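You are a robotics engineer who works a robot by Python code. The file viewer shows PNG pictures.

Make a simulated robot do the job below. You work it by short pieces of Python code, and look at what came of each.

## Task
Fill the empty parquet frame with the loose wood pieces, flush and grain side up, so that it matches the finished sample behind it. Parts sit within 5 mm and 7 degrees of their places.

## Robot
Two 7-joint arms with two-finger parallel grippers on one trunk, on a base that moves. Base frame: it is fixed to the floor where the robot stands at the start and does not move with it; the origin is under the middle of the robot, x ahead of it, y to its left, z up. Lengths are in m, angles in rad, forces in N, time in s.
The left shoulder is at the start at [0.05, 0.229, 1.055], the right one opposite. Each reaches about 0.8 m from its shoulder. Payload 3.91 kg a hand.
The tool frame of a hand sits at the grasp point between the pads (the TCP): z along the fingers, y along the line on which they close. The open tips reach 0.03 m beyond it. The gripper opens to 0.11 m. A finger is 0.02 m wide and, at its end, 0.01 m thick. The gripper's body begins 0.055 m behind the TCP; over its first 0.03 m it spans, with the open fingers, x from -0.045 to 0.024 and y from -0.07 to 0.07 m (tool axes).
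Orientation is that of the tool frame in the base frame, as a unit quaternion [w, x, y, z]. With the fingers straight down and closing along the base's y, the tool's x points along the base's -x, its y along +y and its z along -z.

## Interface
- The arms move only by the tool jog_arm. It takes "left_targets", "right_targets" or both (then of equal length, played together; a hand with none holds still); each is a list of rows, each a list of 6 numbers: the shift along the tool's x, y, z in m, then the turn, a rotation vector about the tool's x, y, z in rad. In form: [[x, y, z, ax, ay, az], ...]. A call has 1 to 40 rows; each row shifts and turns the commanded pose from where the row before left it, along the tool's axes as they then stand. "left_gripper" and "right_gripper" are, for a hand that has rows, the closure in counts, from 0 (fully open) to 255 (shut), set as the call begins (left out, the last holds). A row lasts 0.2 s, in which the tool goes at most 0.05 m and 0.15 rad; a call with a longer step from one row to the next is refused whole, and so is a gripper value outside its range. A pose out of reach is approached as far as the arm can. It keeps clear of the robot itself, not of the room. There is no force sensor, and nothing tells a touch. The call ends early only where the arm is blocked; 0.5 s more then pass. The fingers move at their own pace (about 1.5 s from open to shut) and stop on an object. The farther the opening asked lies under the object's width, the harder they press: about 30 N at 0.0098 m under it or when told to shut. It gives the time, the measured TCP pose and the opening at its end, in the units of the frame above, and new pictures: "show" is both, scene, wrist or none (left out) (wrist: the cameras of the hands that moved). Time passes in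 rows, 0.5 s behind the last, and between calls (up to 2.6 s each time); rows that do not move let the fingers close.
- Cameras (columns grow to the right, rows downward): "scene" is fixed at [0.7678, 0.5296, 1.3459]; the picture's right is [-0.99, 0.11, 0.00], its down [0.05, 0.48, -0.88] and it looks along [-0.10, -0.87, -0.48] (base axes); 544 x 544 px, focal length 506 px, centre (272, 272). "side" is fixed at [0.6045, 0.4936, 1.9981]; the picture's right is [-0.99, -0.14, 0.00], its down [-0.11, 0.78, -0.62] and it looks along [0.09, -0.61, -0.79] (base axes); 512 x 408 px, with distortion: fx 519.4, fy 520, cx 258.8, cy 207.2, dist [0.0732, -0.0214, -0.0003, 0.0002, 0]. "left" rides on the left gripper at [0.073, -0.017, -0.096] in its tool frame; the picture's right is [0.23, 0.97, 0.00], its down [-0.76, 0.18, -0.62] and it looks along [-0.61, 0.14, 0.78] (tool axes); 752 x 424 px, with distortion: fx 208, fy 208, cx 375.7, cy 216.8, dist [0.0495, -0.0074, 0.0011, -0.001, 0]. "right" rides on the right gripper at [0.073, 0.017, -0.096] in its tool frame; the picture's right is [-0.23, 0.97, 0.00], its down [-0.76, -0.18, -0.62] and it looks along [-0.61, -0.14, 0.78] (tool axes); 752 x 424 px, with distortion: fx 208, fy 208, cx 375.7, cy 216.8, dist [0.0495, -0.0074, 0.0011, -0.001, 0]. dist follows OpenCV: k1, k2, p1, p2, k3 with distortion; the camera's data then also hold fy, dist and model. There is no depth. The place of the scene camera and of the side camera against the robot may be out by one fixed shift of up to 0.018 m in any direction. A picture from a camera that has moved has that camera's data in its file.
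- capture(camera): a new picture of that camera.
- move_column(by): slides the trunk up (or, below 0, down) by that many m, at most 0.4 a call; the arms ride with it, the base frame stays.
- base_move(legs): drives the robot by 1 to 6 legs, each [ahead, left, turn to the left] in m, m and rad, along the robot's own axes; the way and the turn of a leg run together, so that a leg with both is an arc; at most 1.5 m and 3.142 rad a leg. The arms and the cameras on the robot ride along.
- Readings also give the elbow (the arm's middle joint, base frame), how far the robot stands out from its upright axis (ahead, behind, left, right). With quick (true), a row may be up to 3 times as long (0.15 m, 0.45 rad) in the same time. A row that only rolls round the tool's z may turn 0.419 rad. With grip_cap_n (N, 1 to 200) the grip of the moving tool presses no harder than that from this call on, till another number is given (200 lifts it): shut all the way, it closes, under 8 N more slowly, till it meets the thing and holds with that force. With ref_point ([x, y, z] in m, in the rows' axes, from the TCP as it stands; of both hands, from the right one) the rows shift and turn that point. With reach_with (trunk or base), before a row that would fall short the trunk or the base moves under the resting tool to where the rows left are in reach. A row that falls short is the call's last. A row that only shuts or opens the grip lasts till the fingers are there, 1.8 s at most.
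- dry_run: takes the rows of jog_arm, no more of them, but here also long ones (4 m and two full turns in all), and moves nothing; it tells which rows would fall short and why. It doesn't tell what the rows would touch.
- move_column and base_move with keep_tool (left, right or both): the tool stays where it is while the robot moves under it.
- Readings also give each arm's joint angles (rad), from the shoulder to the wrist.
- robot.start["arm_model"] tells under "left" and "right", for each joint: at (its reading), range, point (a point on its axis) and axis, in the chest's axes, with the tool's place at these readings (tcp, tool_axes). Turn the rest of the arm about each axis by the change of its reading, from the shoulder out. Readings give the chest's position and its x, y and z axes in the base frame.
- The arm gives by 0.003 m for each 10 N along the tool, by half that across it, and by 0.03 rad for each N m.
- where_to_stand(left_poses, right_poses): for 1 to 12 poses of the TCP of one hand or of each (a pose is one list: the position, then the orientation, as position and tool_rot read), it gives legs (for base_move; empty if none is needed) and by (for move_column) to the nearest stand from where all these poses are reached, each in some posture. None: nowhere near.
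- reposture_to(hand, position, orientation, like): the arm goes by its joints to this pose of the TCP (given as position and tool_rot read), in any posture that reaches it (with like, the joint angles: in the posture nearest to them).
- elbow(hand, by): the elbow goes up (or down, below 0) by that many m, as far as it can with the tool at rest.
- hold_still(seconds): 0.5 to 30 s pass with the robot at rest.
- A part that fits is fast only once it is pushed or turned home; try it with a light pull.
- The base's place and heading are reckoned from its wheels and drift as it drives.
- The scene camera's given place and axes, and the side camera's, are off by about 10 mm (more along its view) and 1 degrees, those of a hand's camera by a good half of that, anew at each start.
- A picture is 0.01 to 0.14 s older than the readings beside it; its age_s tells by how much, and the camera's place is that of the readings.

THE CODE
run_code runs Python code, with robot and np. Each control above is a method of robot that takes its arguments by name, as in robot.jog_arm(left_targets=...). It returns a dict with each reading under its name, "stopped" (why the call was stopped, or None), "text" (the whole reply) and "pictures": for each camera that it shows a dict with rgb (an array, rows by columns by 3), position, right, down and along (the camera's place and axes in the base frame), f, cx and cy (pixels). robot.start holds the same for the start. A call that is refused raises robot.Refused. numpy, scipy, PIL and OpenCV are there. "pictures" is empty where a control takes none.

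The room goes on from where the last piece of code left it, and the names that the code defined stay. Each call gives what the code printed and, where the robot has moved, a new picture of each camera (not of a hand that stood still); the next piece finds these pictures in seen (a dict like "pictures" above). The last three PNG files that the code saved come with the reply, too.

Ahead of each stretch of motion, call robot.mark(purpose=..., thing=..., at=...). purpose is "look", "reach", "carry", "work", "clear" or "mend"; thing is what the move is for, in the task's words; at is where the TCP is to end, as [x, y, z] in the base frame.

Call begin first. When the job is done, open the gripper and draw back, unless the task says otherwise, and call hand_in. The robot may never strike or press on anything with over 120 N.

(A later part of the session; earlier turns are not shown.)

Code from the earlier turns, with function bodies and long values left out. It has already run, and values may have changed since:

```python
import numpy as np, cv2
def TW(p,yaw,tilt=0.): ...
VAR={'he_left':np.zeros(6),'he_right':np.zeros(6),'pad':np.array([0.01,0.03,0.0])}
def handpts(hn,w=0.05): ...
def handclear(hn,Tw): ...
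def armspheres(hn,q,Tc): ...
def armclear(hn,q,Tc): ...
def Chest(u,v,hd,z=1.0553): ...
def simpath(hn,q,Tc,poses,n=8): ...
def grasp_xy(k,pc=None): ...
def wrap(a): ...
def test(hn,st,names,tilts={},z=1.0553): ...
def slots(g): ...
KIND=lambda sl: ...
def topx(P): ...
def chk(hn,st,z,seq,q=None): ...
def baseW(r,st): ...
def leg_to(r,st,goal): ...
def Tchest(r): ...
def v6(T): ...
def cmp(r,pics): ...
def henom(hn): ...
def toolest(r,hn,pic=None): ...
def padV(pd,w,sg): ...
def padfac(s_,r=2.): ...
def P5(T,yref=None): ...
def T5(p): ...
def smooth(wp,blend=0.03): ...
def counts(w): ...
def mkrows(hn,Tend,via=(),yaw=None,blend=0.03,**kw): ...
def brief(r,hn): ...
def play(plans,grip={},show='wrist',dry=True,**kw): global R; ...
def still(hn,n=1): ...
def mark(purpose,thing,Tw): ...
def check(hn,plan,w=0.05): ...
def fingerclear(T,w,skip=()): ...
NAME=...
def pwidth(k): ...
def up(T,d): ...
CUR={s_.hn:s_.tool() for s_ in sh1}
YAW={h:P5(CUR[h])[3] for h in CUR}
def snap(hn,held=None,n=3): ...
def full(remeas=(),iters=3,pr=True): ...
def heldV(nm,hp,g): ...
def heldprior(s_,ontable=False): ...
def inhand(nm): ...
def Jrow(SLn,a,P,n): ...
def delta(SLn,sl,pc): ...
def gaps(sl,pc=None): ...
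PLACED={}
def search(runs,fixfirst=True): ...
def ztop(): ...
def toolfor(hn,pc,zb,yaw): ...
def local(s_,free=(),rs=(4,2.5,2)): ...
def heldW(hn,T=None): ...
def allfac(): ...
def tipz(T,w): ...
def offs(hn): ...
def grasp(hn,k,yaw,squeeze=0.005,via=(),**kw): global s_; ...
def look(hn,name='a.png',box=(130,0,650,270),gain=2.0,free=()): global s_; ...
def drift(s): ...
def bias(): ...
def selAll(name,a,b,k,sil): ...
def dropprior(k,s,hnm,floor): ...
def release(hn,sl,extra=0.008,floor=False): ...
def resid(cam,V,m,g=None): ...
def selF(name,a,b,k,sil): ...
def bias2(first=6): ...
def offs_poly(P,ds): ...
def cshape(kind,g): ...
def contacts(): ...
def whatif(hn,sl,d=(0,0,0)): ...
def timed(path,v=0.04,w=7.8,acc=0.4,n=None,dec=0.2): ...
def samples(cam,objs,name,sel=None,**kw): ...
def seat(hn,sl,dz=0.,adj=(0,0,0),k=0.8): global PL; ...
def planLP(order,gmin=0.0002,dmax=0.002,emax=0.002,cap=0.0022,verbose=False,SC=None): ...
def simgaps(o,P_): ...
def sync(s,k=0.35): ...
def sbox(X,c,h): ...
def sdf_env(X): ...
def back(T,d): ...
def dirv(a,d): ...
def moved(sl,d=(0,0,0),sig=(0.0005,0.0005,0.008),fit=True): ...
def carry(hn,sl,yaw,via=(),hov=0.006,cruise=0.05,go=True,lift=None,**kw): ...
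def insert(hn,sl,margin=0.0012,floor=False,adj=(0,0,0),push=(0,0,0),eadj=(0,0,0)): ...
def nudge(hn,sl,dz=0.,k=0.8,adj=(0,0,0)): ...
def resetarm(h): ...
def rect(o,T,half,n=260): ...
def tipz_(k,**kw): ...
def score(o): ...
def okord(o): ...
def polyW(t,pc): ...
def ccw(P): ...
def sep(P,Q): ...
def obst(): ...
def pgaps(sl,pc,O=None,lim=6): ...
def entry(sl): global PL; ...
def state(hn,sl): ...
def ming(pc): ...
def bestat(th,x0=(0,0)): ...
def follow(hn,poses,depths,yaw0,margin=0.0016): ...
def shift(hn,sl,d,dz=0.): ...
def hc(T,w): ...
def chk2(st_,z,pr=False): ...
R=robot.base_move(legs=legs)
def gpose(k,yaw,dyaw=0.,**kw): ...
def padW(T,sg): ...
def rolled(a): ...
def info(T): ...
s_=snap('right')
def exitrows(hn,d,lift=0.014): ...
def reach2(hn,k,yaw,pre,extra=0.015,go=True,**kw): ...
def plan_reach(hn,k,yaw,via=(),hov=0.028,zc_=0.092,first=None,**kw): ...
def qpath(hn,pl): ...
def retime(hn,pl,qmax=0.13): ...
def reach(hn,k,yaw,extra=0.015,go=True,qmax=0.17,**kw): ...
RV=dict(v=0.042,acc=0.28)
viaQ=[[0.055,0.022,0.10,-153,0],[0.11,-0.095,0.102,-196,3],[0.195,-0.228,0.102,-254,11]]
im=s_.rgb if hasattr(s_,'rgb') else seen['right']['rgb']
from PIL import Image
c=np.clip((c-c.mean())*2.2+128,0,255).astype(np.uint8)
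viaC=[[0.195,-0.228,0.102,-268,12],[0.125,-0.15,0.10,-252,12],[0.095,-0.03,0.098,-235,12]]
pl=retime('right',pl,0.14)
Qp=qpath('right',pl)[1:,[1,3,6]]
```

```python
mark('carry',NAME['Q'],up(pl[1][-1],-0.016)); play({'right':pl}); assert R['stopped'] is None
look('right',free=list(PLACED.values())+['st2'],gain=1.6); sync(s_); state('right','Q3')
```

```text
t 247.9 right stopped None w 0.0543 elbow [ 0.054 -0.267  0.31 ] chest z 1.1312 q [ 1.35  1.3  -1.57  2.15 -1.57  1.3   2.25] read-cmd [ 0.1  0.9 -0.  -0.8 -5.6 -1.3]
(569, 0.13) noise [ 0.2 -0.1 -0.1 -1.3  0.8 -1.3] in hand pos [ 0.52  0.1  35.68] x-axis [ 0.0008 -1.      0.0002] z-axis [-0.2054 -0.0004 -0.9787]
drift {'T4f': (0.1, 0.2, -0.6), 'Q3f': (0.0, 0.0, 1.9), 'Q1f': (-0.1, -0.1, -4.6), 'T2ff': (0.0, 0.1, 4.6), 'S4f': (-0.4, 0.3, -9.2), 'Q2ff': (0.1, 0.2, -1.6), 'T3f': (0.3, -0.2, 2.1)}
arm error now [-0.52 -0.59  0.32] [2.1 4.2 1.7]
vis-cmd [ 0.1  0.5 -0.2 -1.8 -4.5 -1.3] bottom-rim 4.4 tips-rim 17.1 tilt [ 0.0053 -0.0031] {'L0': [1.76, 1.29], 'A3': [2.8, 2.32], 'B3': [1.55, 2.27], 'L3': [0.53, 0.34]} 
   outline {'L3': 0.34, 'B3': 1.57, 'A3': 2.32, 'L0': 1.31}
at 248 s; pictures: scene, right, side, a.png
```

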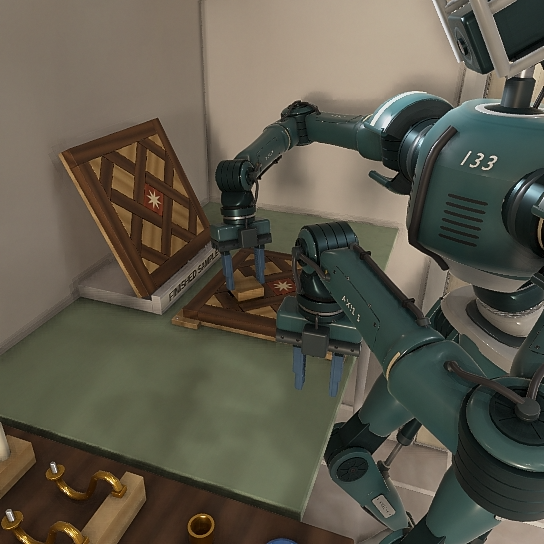

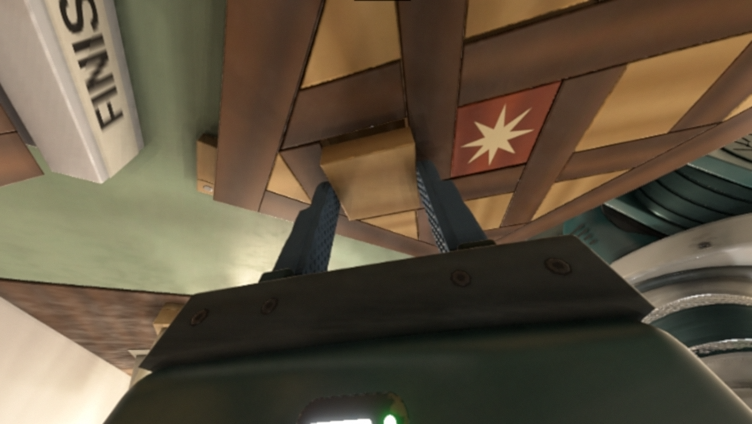

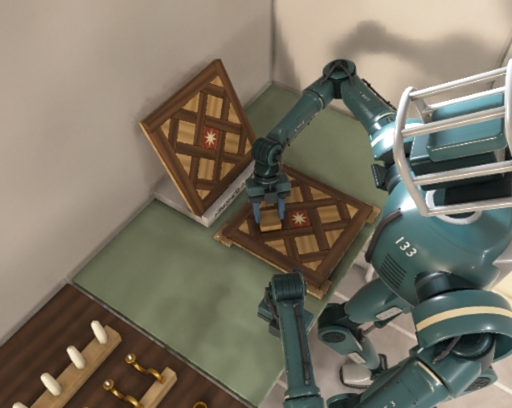

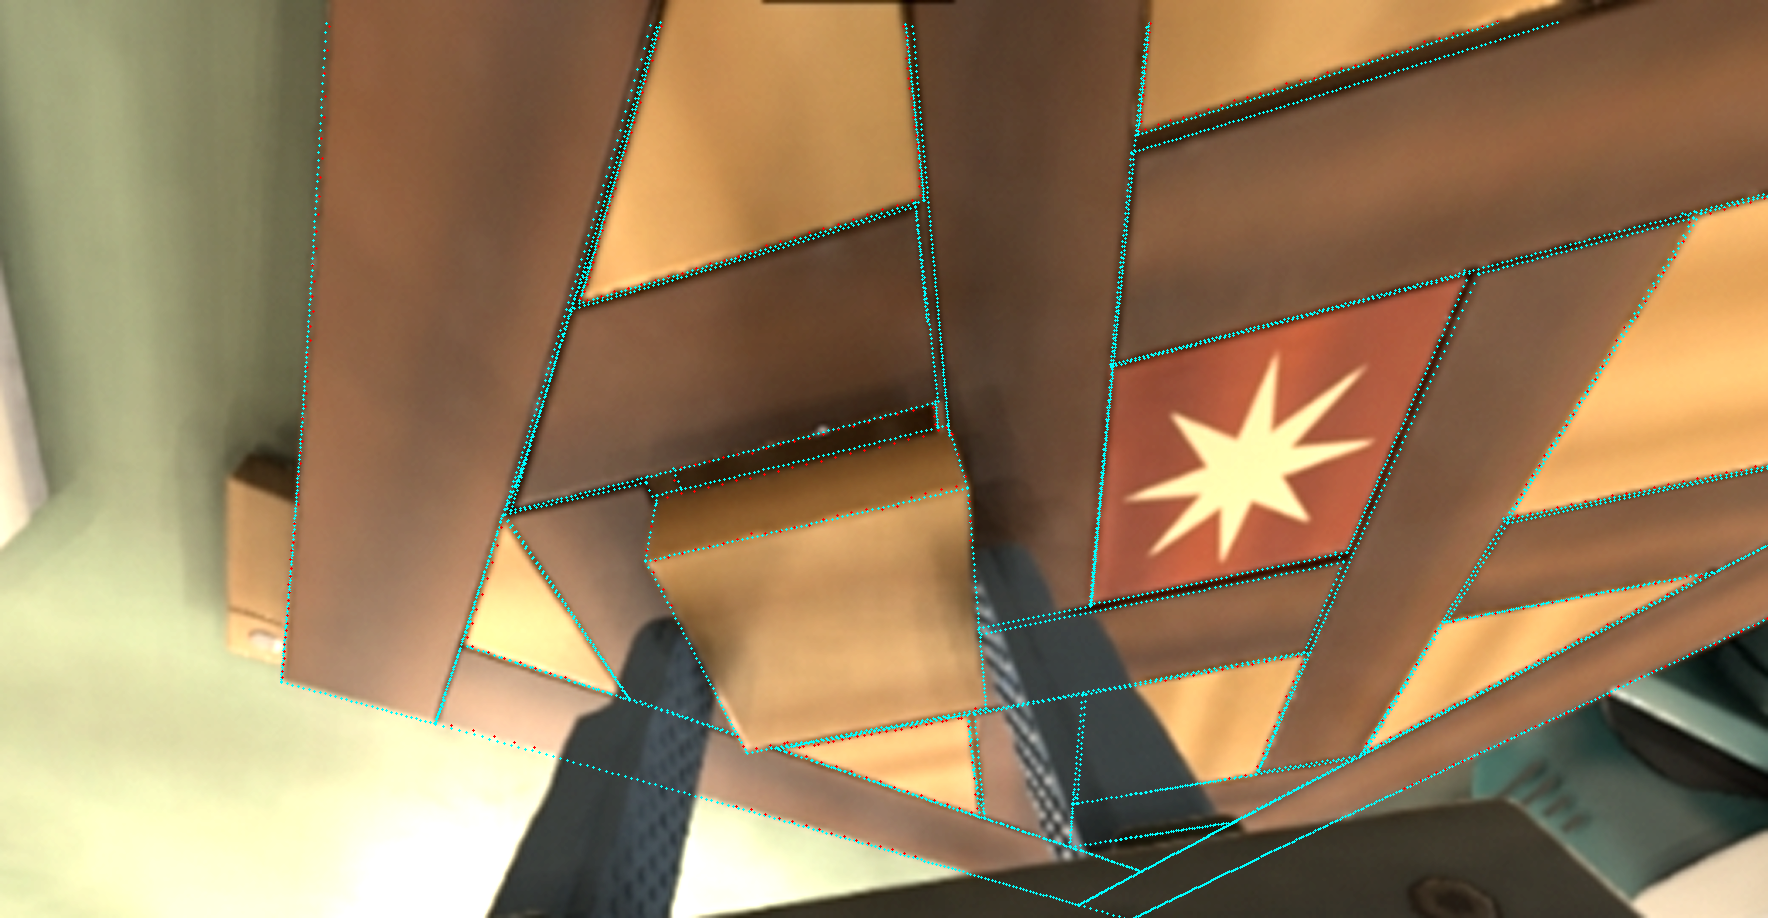

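```python
nudge('right','Q3',dz=0.002,k=0.8)
```

```text
clear {'Q3': 1.4}
entry offset [-0.  0.] {'L3': 1.38, 'B3': 1.44, 'A3': 1.38, 'L0': 1.41}
nudge [ 0.5 -0.8  1.9  0.2 -0.   1.1] {'L0': [1.78, 1.41], 'A3': [1.76, 1.38], 'B3': [1.43, 2.25], 'L3': [1.47, 1.38]}
t 248.4 right stopped None w 0.0543 elbow [ 0.051 -0.266  0.309] chest z 1.1312 q [ 1.35  1.29 -1.57  2.14 -1.57  1.29  2.25] read-cmd [-0.7  0.4  0.9 -0.3 -5.  -1.6]
(541, 0.11) noise [ 0.5 -0.3 -0.7 -0.8  0.7 -1.3] in hand pos [ 0.53  0.12 35.69] x-axis [ 0.001  -1.      0.0001] z-axis [-0.2056 -0.0003 -0.9786]
drift {'T4f': (0.1, 0.2, 1.7), 'Q3f': (0.0, -0.0, 0.9), 'Q1f': (-0.1, -0.1, -0.3), 'T2ff': (0.0, 0.1, 4.2), 'Q2ff': (0.0, 0.1, -0.5), 'T3f': (0.2, -0.1, 2.7)}
arm error now [-0.29  0.13  0.2 ] [2.2 3.3 2. ]
vis-cmd [-0.1  0.  -0.1 -1.1 -3.9 -1.8] bottom-rim 2.4 tips-rim 15.1 tilt [ 0.0046 -0.0036] {'L0': [1.34, 0.9], 'A3': [1.38, 0.93], 'B3': [1.94, 2.69], 'L3': [1.92, 1.76]} 
   outline {'L3': 1.76, 'B3': 1.94, 'A3': 0.94, 'L0': 0.91}
at 248 s; pictures: scene, side, a.png
```

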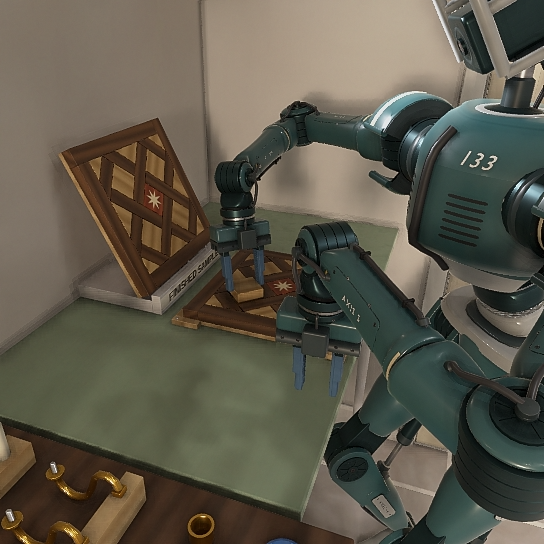

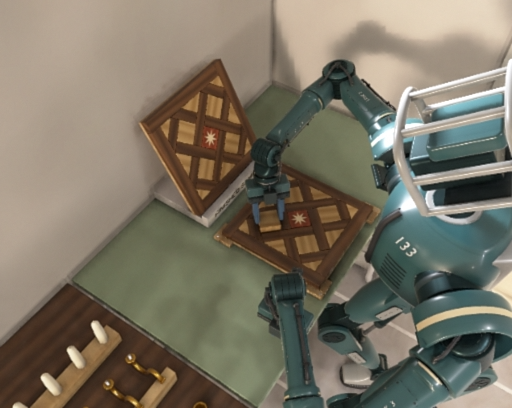

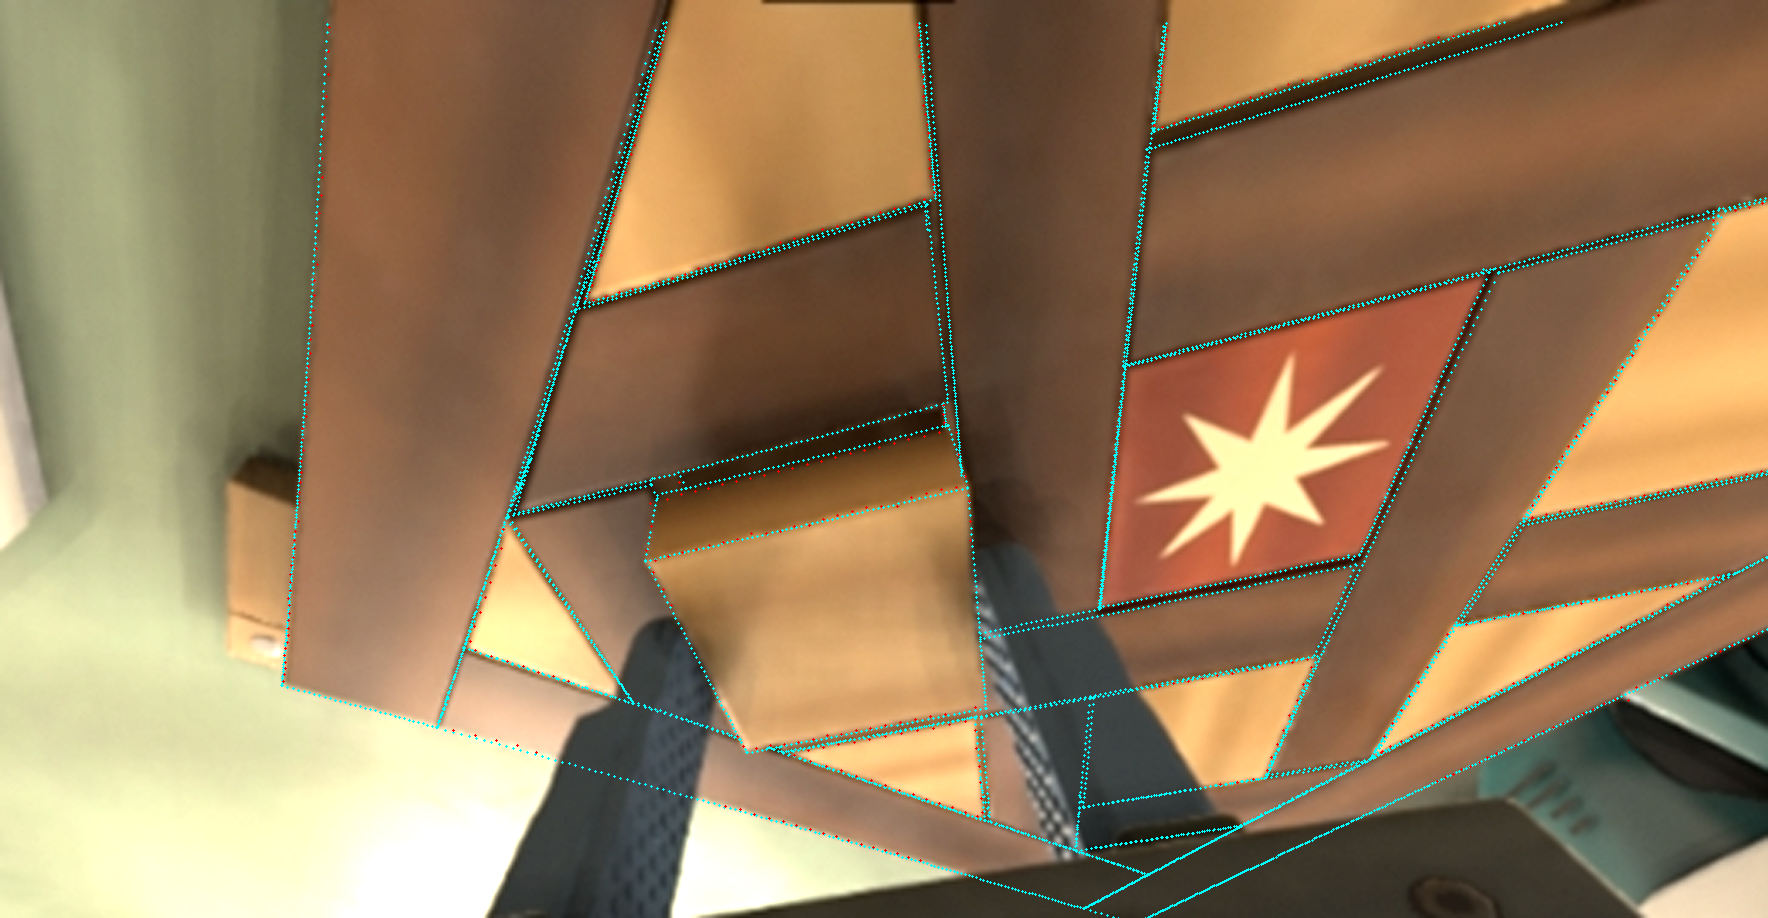

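```python
insert('right','Q3',margin=0.0016); assert R['stopped'] is None
look('right',free=[],gain=1.6); state('right','Q3')
```

```text
clear {'Q3': 1.4}
entry offset [-0.  0.] {'L3': 1.38, 'B3': 1.44, 'A3': 1.38, 'L0': 1.41}
now {'L0': [1.49, 1.17], 'A3': [1.24, 0.91], 'B3': [1.67, 2.54], 'L3': [1.94, 1.89]} 
entry {'L0': [1.77, 1.41], 'A3': [1.76, 1.38], 'B3': [1.43, 2.25], 'L3': [1.47, 1.38]} 
final {'L0': [1.83, 1.47], 'A3': [1.76, 1.38], 'B3': [1.38, 2.2], 'L3': [1.47, 1.38]} drop 0.0091
t 249.7 right stopped None w 0.0543 elbow [ 0.054 -0.263  0.303] chest z 1.1312 q [ 1.32  1.28 -1.58  2.13 -1.61  1.26  2.25] read-cmd [ 0.7 -0.7  0.2  1.6  3.6  0.5]
(516, 0.12) noise [-0.3  0.  -0.2  0.1 -0.3 -3.2] in hand pos [ 0.57  0.14 35.71] x-axis [ 0.0013 -1.     -0.0001] z-axis [-0.2056 -0.0002 -0.9786]
drift {'T4f': (0.1, 0.3, -1.8), 'Q3f': (0.1, -0.1, 1.0), 'Q1f': (-0.1, -0.1, -2.6), 'T2ff': (0.1, 0.1, 4.9), 'Q2ff': (0.0, 0.1, -4.0), 'T3f': (0.2, -0.1, 0.8)}
vis-cmd [ 0.4 -0.6 -0.1  2.1  3.  -2.4] bottom-rim -11.2 tips-rim 1.6 tilt [-0.0039  0.0003] {'L0': [2.47, 2.01], 'A3': [1.14, 0.67], 'B3': [0.83, 1.56], 'L3': [2.18, 2.0]} 
   outline {'L3': 2.0, 'B3': 0.83, 'A3': 0.67, 'L0': 2.02}
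at 250 s; pictures: scene, right, side, a.png
```

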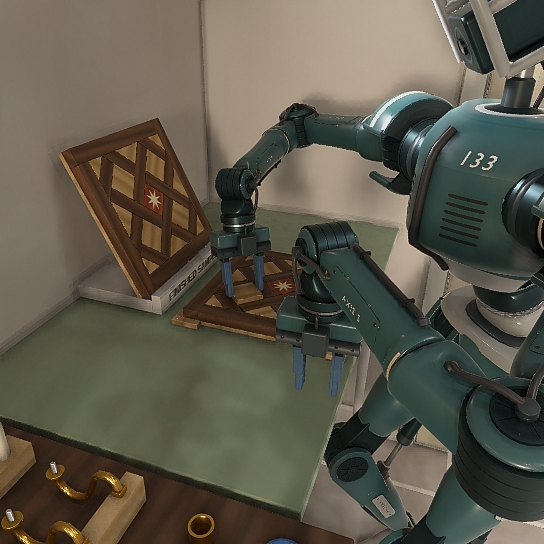

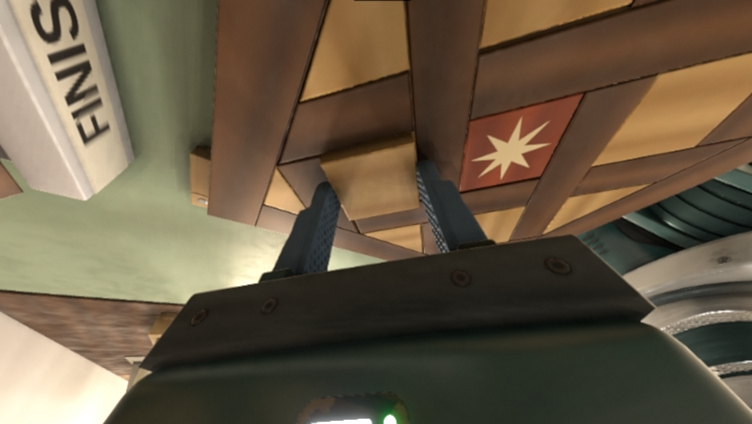

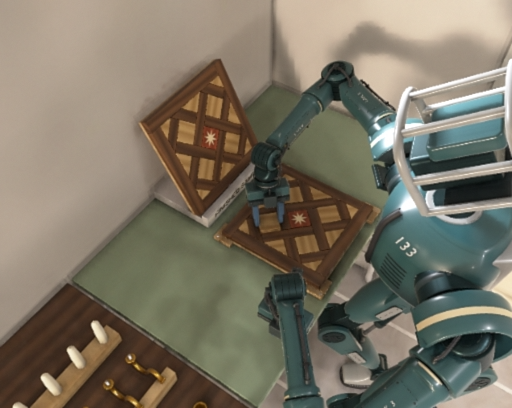

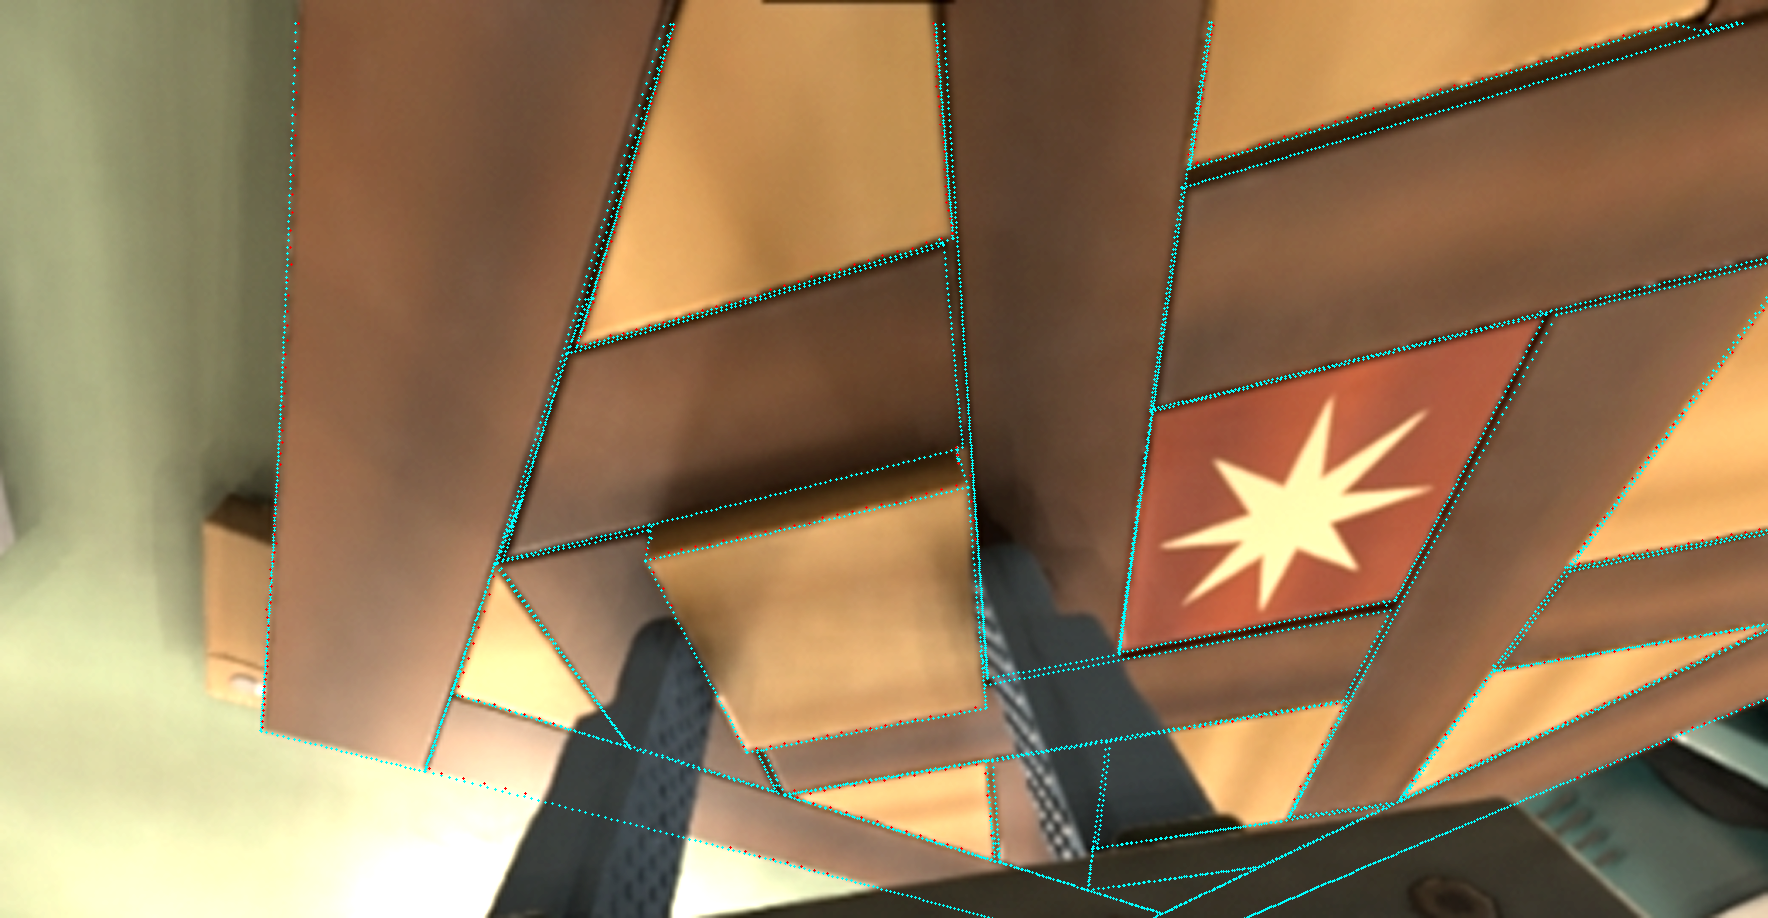

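```python
sync(s_); release('right','Q3',0.008)
SLn=slots(VAR['G'])
for sl,k in sorted(PLACED.items()):
    d=delta(SLn,sl,VAR[k]); print(sl,k,'off %.1f mm'%(np.hypot(*d[:2])*1e3),(d[:2]*1e3).round(1),'%.1f deg'%np.degrees(d[2]))
```

```text
arm error now [0.64 0.12 0.09] [-0.4 -3.4  1.8]
t 250.2 right stopped None w 0.0636 elbow [ 0.057 -0.268  0.303] chest z 1.1312 q [ 1.32  1.28 -1.58  2.13 -1.61  1.26  2.25] read-cmd [ 0.4 -0.4  0.3  1.6  2.6  0.1]
(524, 0.14) noise [-0.   0.2 -0.2  0.1 -0.5 -2.3] 
drift {'T4f': (0.1, 0.2, 1.0), 'Q3f': (0.0, -0.1, 0.3), 'Q1f': (0.1, 0.1, -0.5), 'T2ff': (-0.0, 0.1, 2.3), 'Q2ff': (0.0, 0.1, -3.3), 'T3f': (0.1, -0.2, 1.9), 'Q4f': (0.0, 0.0, 0.5)}
moved [0.3 0.4 1.2] {'L0': [2.44, 1.91], 'A3': [0.62, 0.08], 'B3': [0.93, 1.59], 'L3': [2.76, 2.51]}
arm error now [ 0.56 -0.07 -0.04] [ 0.3 -2.3  1.2]
A0 S3fff off 0.6 mm [-0.1  0.6] 0.1 deg
A1 S8f off 1.1 mm [ 1.1 -0.3] 0.1 deg
A2 S2f off 0.2 mm [ 0.2 -0.1] 0.4 deg
A3 S5f off 0.4 mm [ 0.4 -0.1] -0.4 deg
B0 S6f off 1.2 mm [-1.2  0.4] -0.3 deg
B1 S7f off 0.9 mm [-0.5 -0.7] 0.2 deg
B2 S1f off 0.9 mm [-0.9  0.2] 0.2 deg
B3 S4f off 1.0 mm [ 0.3 -0.9] 0.8 deg
L0 L3f off 1.2 mm [-1.   0.7] -0.4 deg
L1 L4f off 0.7 mm [-0.5 -0.4] -0.1 deg
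L2 L2ff off 0.3 mm [-0.1  0.3] -0.2 deg
L3 L1f off 1.2 mm [-0.9 -0.8] -0.1 deg
Q0 Q2ff off 1.6 mm [-1.6  0.3] 0.1 deg
Q1 Q3f off 0.5 mm [-0.3 -0.4] -0.1 deg
Q2 Q1f off 1.1 mm [ 0.1 -1.1] -0.1 deg
Q3 Q4f off 0.8 mm [0.8 0.2] 0.2 deg
T0 T3f off 0.4 mm [-0.1  0.4] -0.3 deg
T1 T4f off 1.0 mm [ 0.4 -0.9] 0.1 deg
T2 T1ff off 1.1 mm [-1.   0.5] 0.0 deg
T3 T2ff off 1.2 mm [-0.5 -1.1] 0.8 deg
X Xff off 0.4 mm [ 0.3 -0.3] -0.2 deg
at 250 s; pictures: scene, right, side, b.png
```

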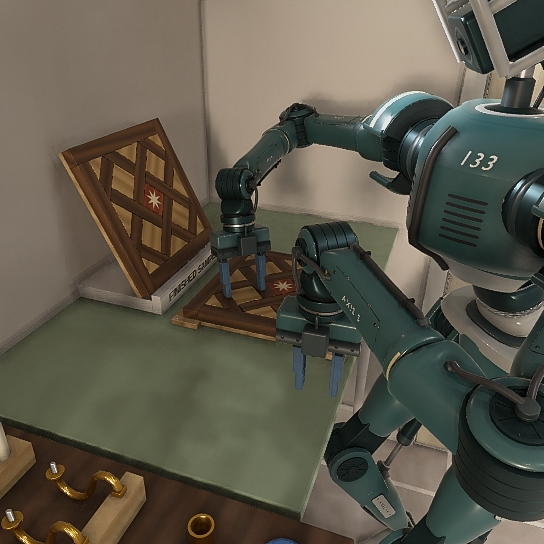

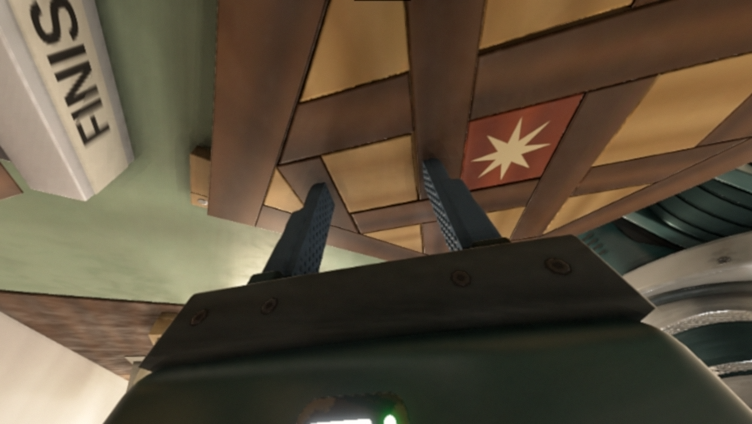

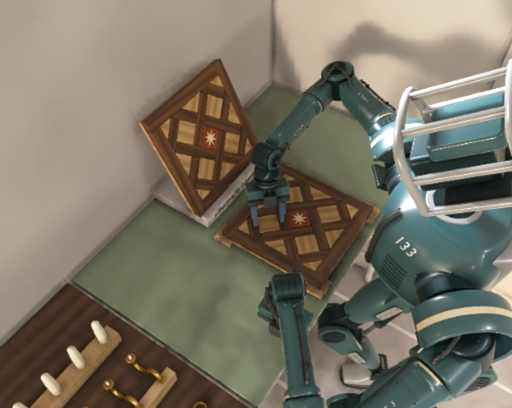

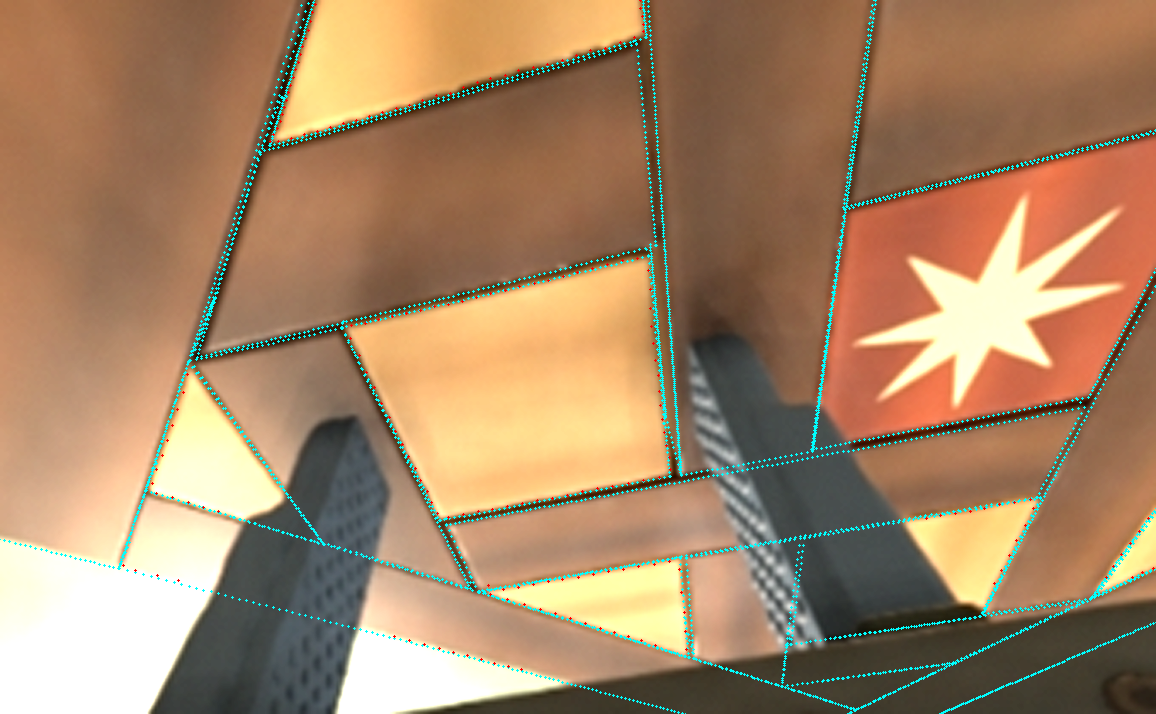

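```python
hn='right'; p0=P5(CUR[hn],YAW[hn]); print(p0)
Te=TW([0.11,-0.19,0.17],-250,15)
pl=mkrows(hn,Te,via=[p0+[0,0,0.06,0,0],[0.095,-0.05,0.155,-237,14]],yaw=-250,blend=0.035,**RV)
pl=retime(hn,pl,0.14); check(hn,pl,0.085); Qp=qpath('right',pl)[1:,[1,3,6]]
for T,q in zip(pl[1],Qp): print(P5(T,-250).round(3),q.round(2),np.round(handclear('right',T),3))
print(robot.dry_run(right_targets=pl[0])['text'][:400])
```

```text
[   0.06582218    0.05571447    0.06302376 -224.93340039   11.82801262]
retime 11 -> 11 max dq 0.14 j4 max 2.18 j7 1.84 2.26
check right 11 rows; err 0.000 q [ 1.49  2.04 -1.45  2.01 -1.27  1.53  1.84] elbow [-0.129 -0.394  0.343] arm [0.224 0.031 0.16  0.186 0.176] hand [0.223 0.173 0.103 0.09 ]
[   0.066    0.056    0.075 -224.933   11.828] [1.29 2.14 2.25] [0.252 0.439 0.111 0.102]
[   0.066    0.055    0.098 -224.973   11.835] [1.31 2.16 2.26] [0.252 0.438 0.122 0.108]
[   0.071    0.038    0.126 -226.951   12.191] [1.38 2.18 2.25] [0.25  0.418 0.132 0.117]
[   0.081    0.       0.14  -231.268   12.968] [1.52 2.18 2.19] [0.245 0.376 0.13  0.116]
[   0.091   -0.039    0.151 -235.621   13.717] [1.65 2.17 2.12] [0.238 0.332 0.125 0.117]
[   0.098   -0.079    0.158 -239.683   14.202] [1.77 2.15 2.05] [0.231 0.289 0.122 0.118]
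[   0.102   -0.118    0.162 -243.279   14.483] [1.88 2.12 1.98] [0.228 0.248 0.121 0.119]
[   0.106   -0.148    0.166 -246.105   14.7  ] [1.95 2.08 1.92] [0.226 0.216 0.119 0.12 ]
[   0.108   -0.17     0.168 -248.167   14.859] [2.   2.05 1.88] [0.224 0.193 0.118 0.121]
[   0.109   -0.184    0.169 -249.466   14.959] [2.03 2.02 1.85] [0.223 0.179 0.119 0.124]
[   0.11   -0.19    0.17 -250.     15.  ] [2.04 2.01 1.84] [0.223 0.173 0.12  0.126]
every row is in reach
at 250 s; pictures: scene, side
```

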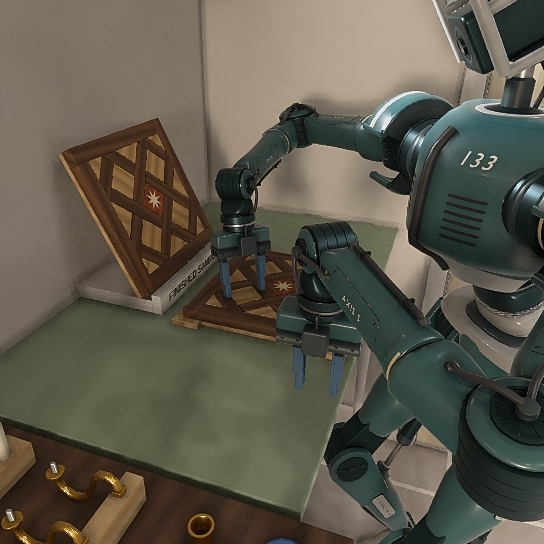

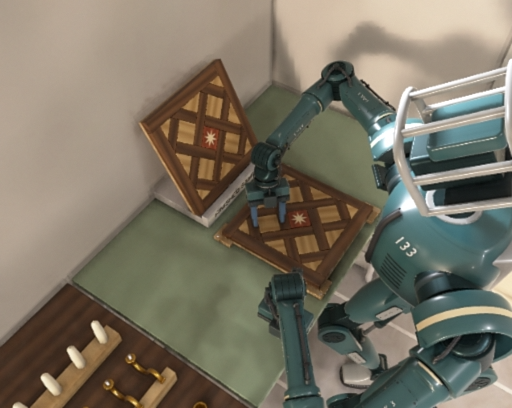

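```python
Te=TW([0.115,-0.125,0.20],-235,13)
pl=mkrows(hn,Te,via=[p0+[0,0,0.07,0,0]],yaw=-235,blend=0.04,**RV)
pl=retime(hn,pl,0.13); check(hn,pl,0.11); d=robot.dry_run(right_targets=pl[0])['text']; print(d[:200]); assert 'every row is in reach' in d
mark('clear','parquet frame',Te); play({hn:pl},{hn:0.11}); assert R['stopped'] is None
look('right',free=list(PLACED.values())+['st2'],gain=1.5,box=(170,20,590,290))
```

```text
retime 10 -> 10 max dq 0.12 j4 max 2.18 j7 1.85 2.26
check right 10 rows; err 0.000 q [ 1.55  1.83 -1.38  2.04 -1.26  1.67  1.85] elbow [-0.068 -0.372  0.336] arm [0.212 0.053 0.16  0.185 0.175] hand [0.215 0.248 0.105 0.081]
every row is in reach
t 252.7 right stopped None w 0.1094 elbow [-0.067 -0.374  0.33 ] chest z 1.1274 q [ 1.6   1.82 -1.4   2.04 -1.26  1.69  1.86] read-cmd [-0.  -0.4 -0.4 -1.6 -5.3 -4.5]
(142, 0.08) noise [ 0.3  0.1 -0.1  0.5  0.  -0.9] 
drift {'T1ff': (-0.1, 0.2, -1.4), 'Q1f': (-0.0, 0.1, 0.9), 'T2ff': (0.0, -0.1, -1.0), 'Q4f': (-0.0, -0.3, -1.0)}
at 253 s; pictures: scene, right, side, a.png
```

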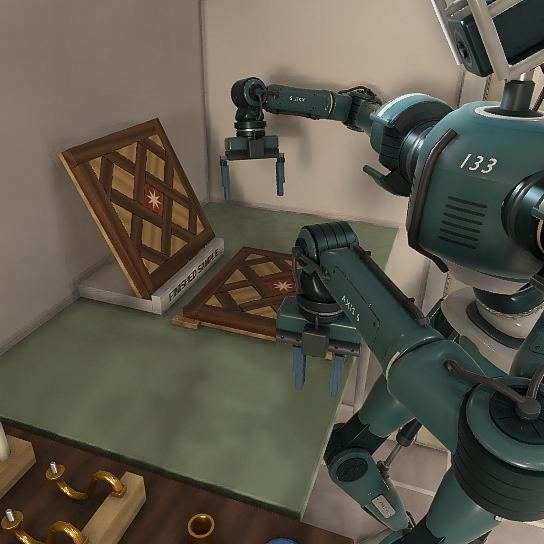

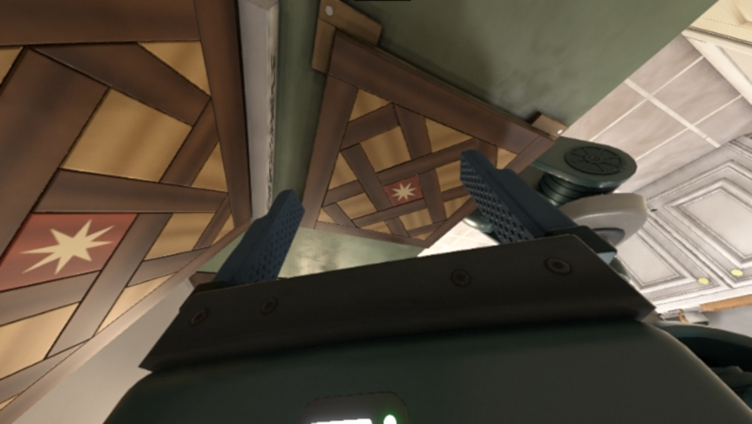

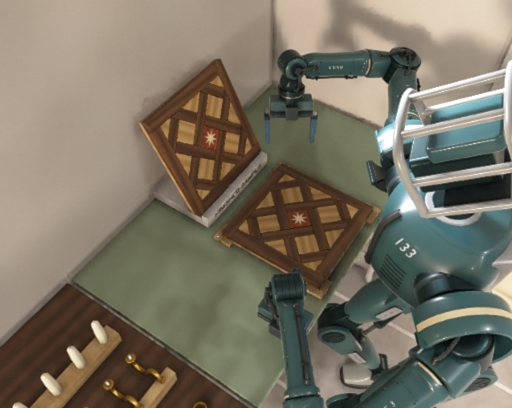

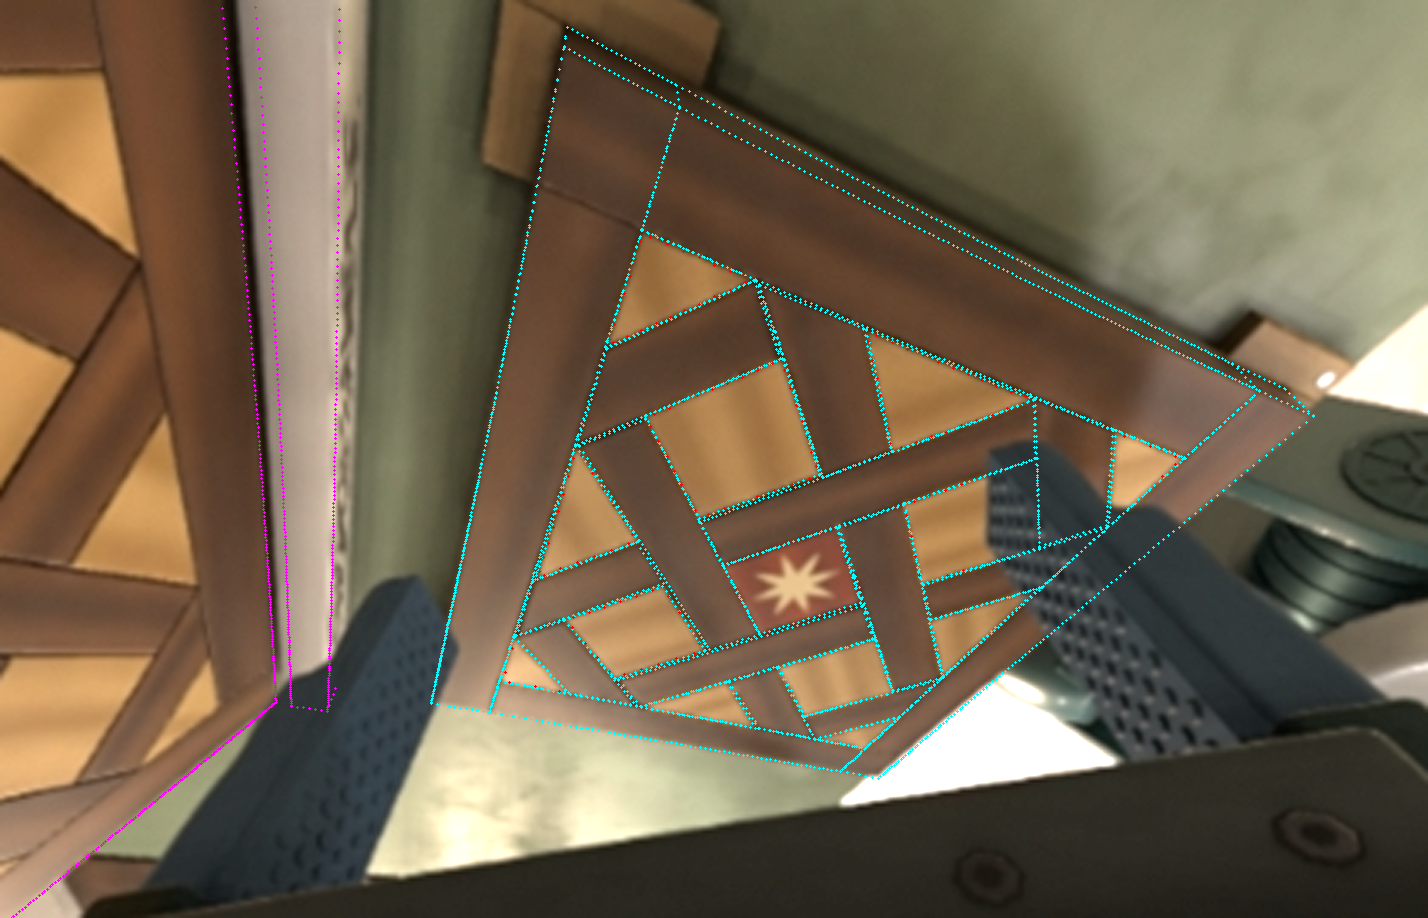

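```python
ims=[robot.capture(camera='side')['pictures']['side']['rgb'].astype(np.float32) for _ in range(6)]
A=np.mean(ims,0)
def warp(A,q,n=620):
    H=cv2.getPerspectiveTransform(np.float32([[0,0],[n,0],[n,n],[0,n]]),np.float32(q))
    W=cv2.warpPerspective(A,H,(n,n),flags=cv2.INTER_CUBIC|cv2.WARP_INVERSE_MAP); return np.clip(W*1.55,0,255).astype(np.uint8)
fr=warp(A,[[220,232],[281,164],[374,207],[322,283]]); sm=warp(A,[[141,123],[219,59],[260,148],[201,215]])
Image.fromarray(np.hstack([sm,np.full((620,10,3),255,np.uint8),fr])).save('a.png')
B=np.mean([robot.capture(camera='right')['pictures']['right']['rgb'].astype(np.float32) for _ in range(4)],0)
Image.fromarray(np.clip(B[20:260,290:570]*1.6,0,255).astype(np.uint8)).resize((1260,1080),Image.BICUBIC).save('b.png')
C=np.mean([robot.capture(camera='scene')['pictures']['scene']['rgb'].astype(np.float32) for _ in range(4)],0)
Image.fromarray(np.clip(C[105:350,50:330]*1.5,0,255).astype(np.uint8)).resize((1260,1102),Image.BICUBIC).save('c.png')
SLn=slots(VAR['G']); D=np.array([delta(SLn,sl,VAR[k]) for sl,k in PLACED.items()]); print(len(D),'max off mm',np.hypot(D[:,0],D[:,1]).max()*1e3,'max deg',np.degrees(abs(D[:,2]).max()))
```

```text
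21 max off mm 1.5976190602972915 max deg 0.846326450824339
at 253 s; pictures: a.png, b.png, c.png
```

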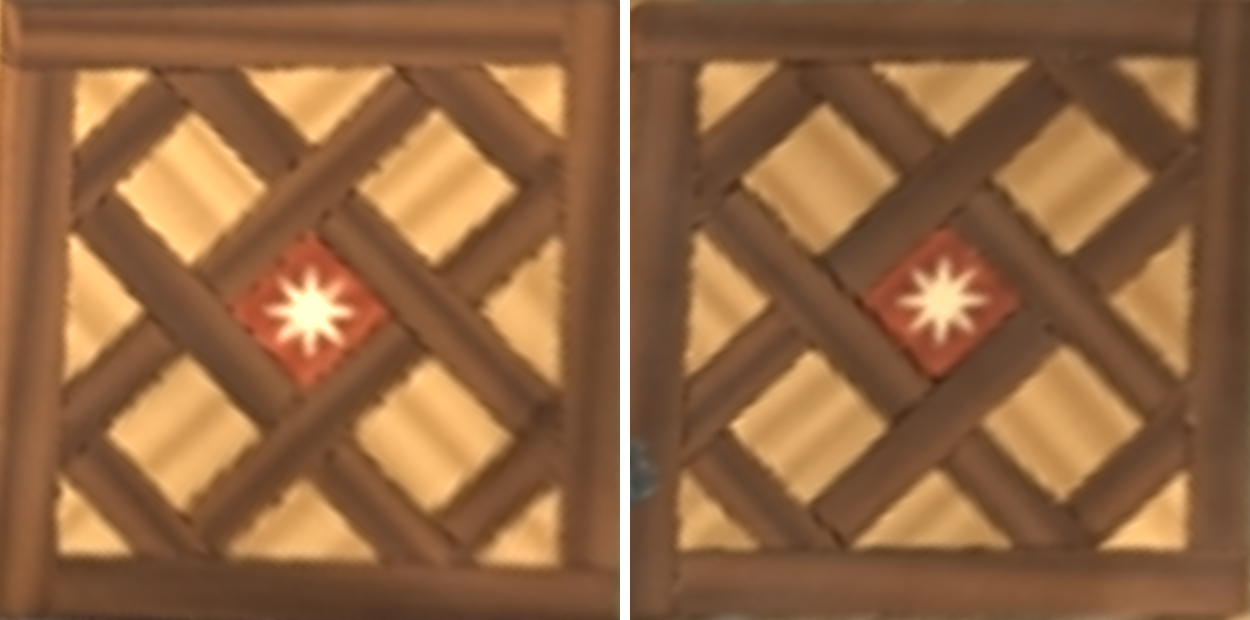

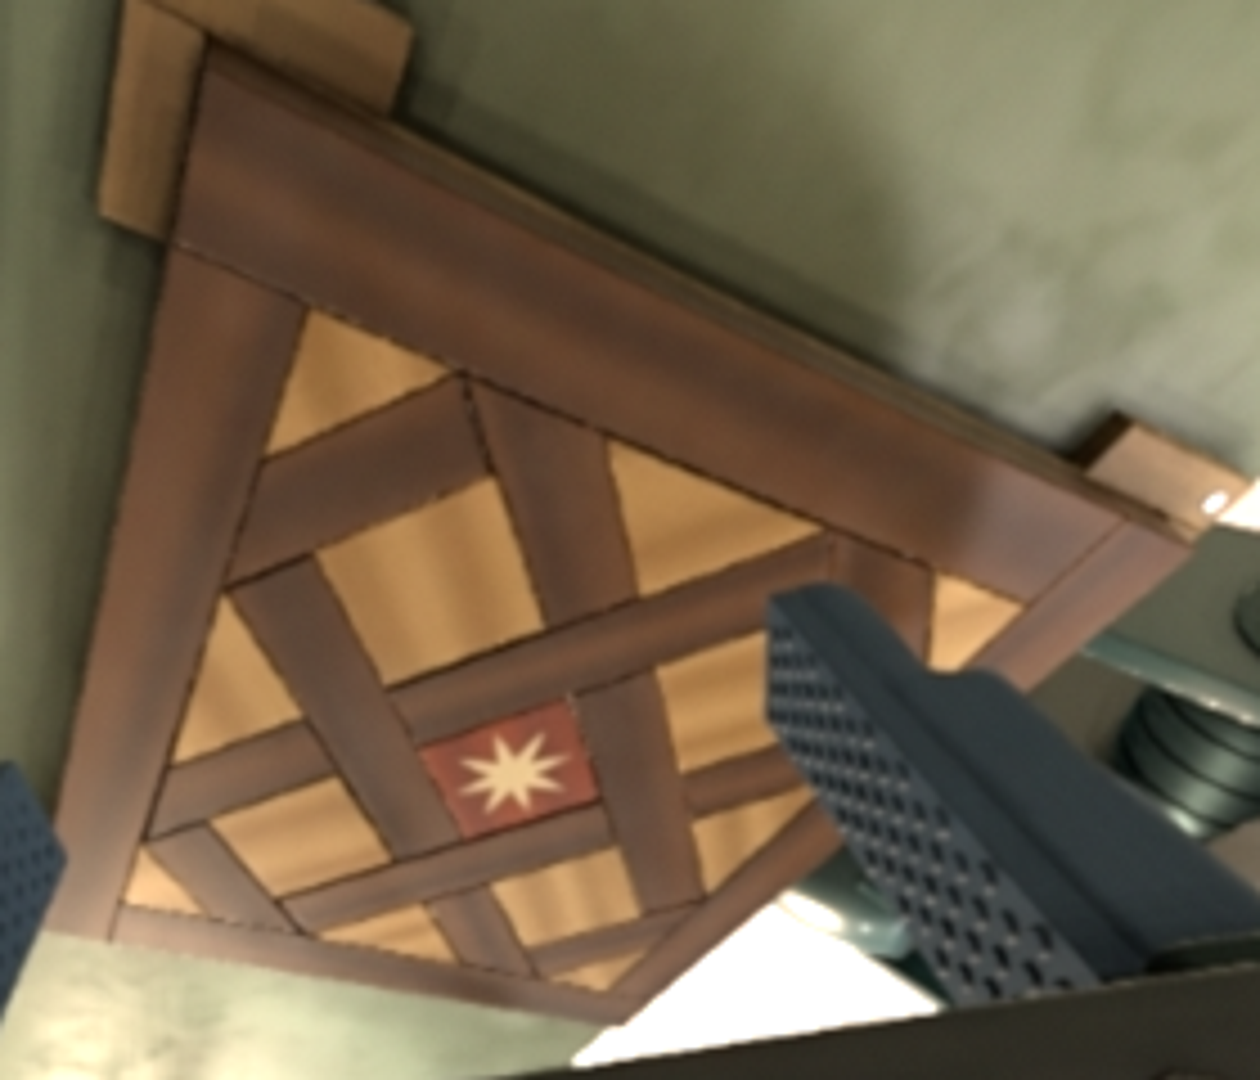

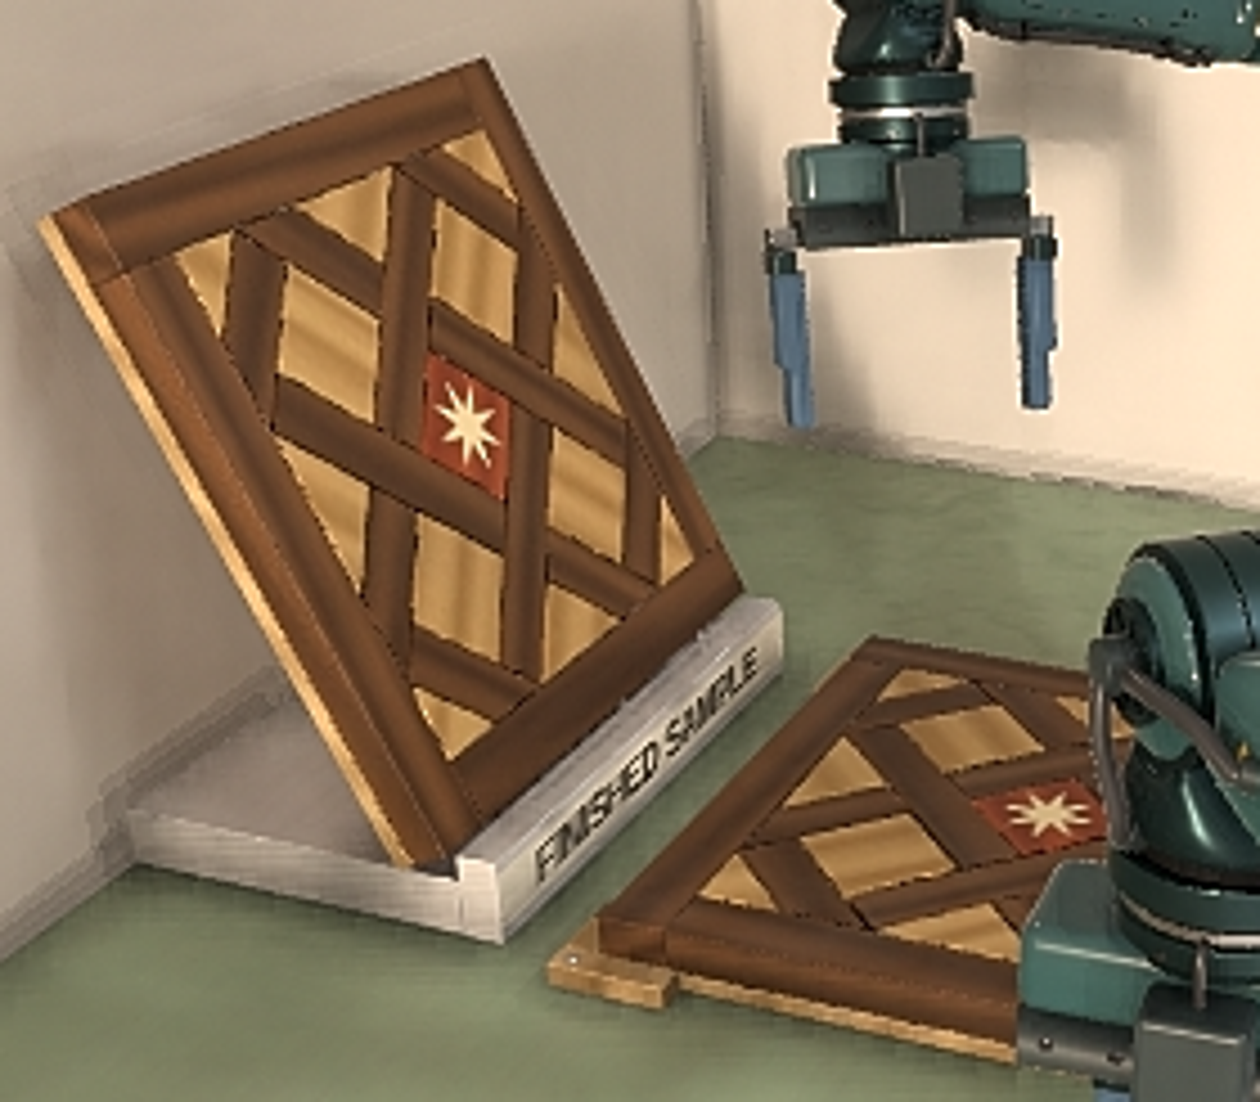

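Request:
hand_in()

```text
Handed in.
```

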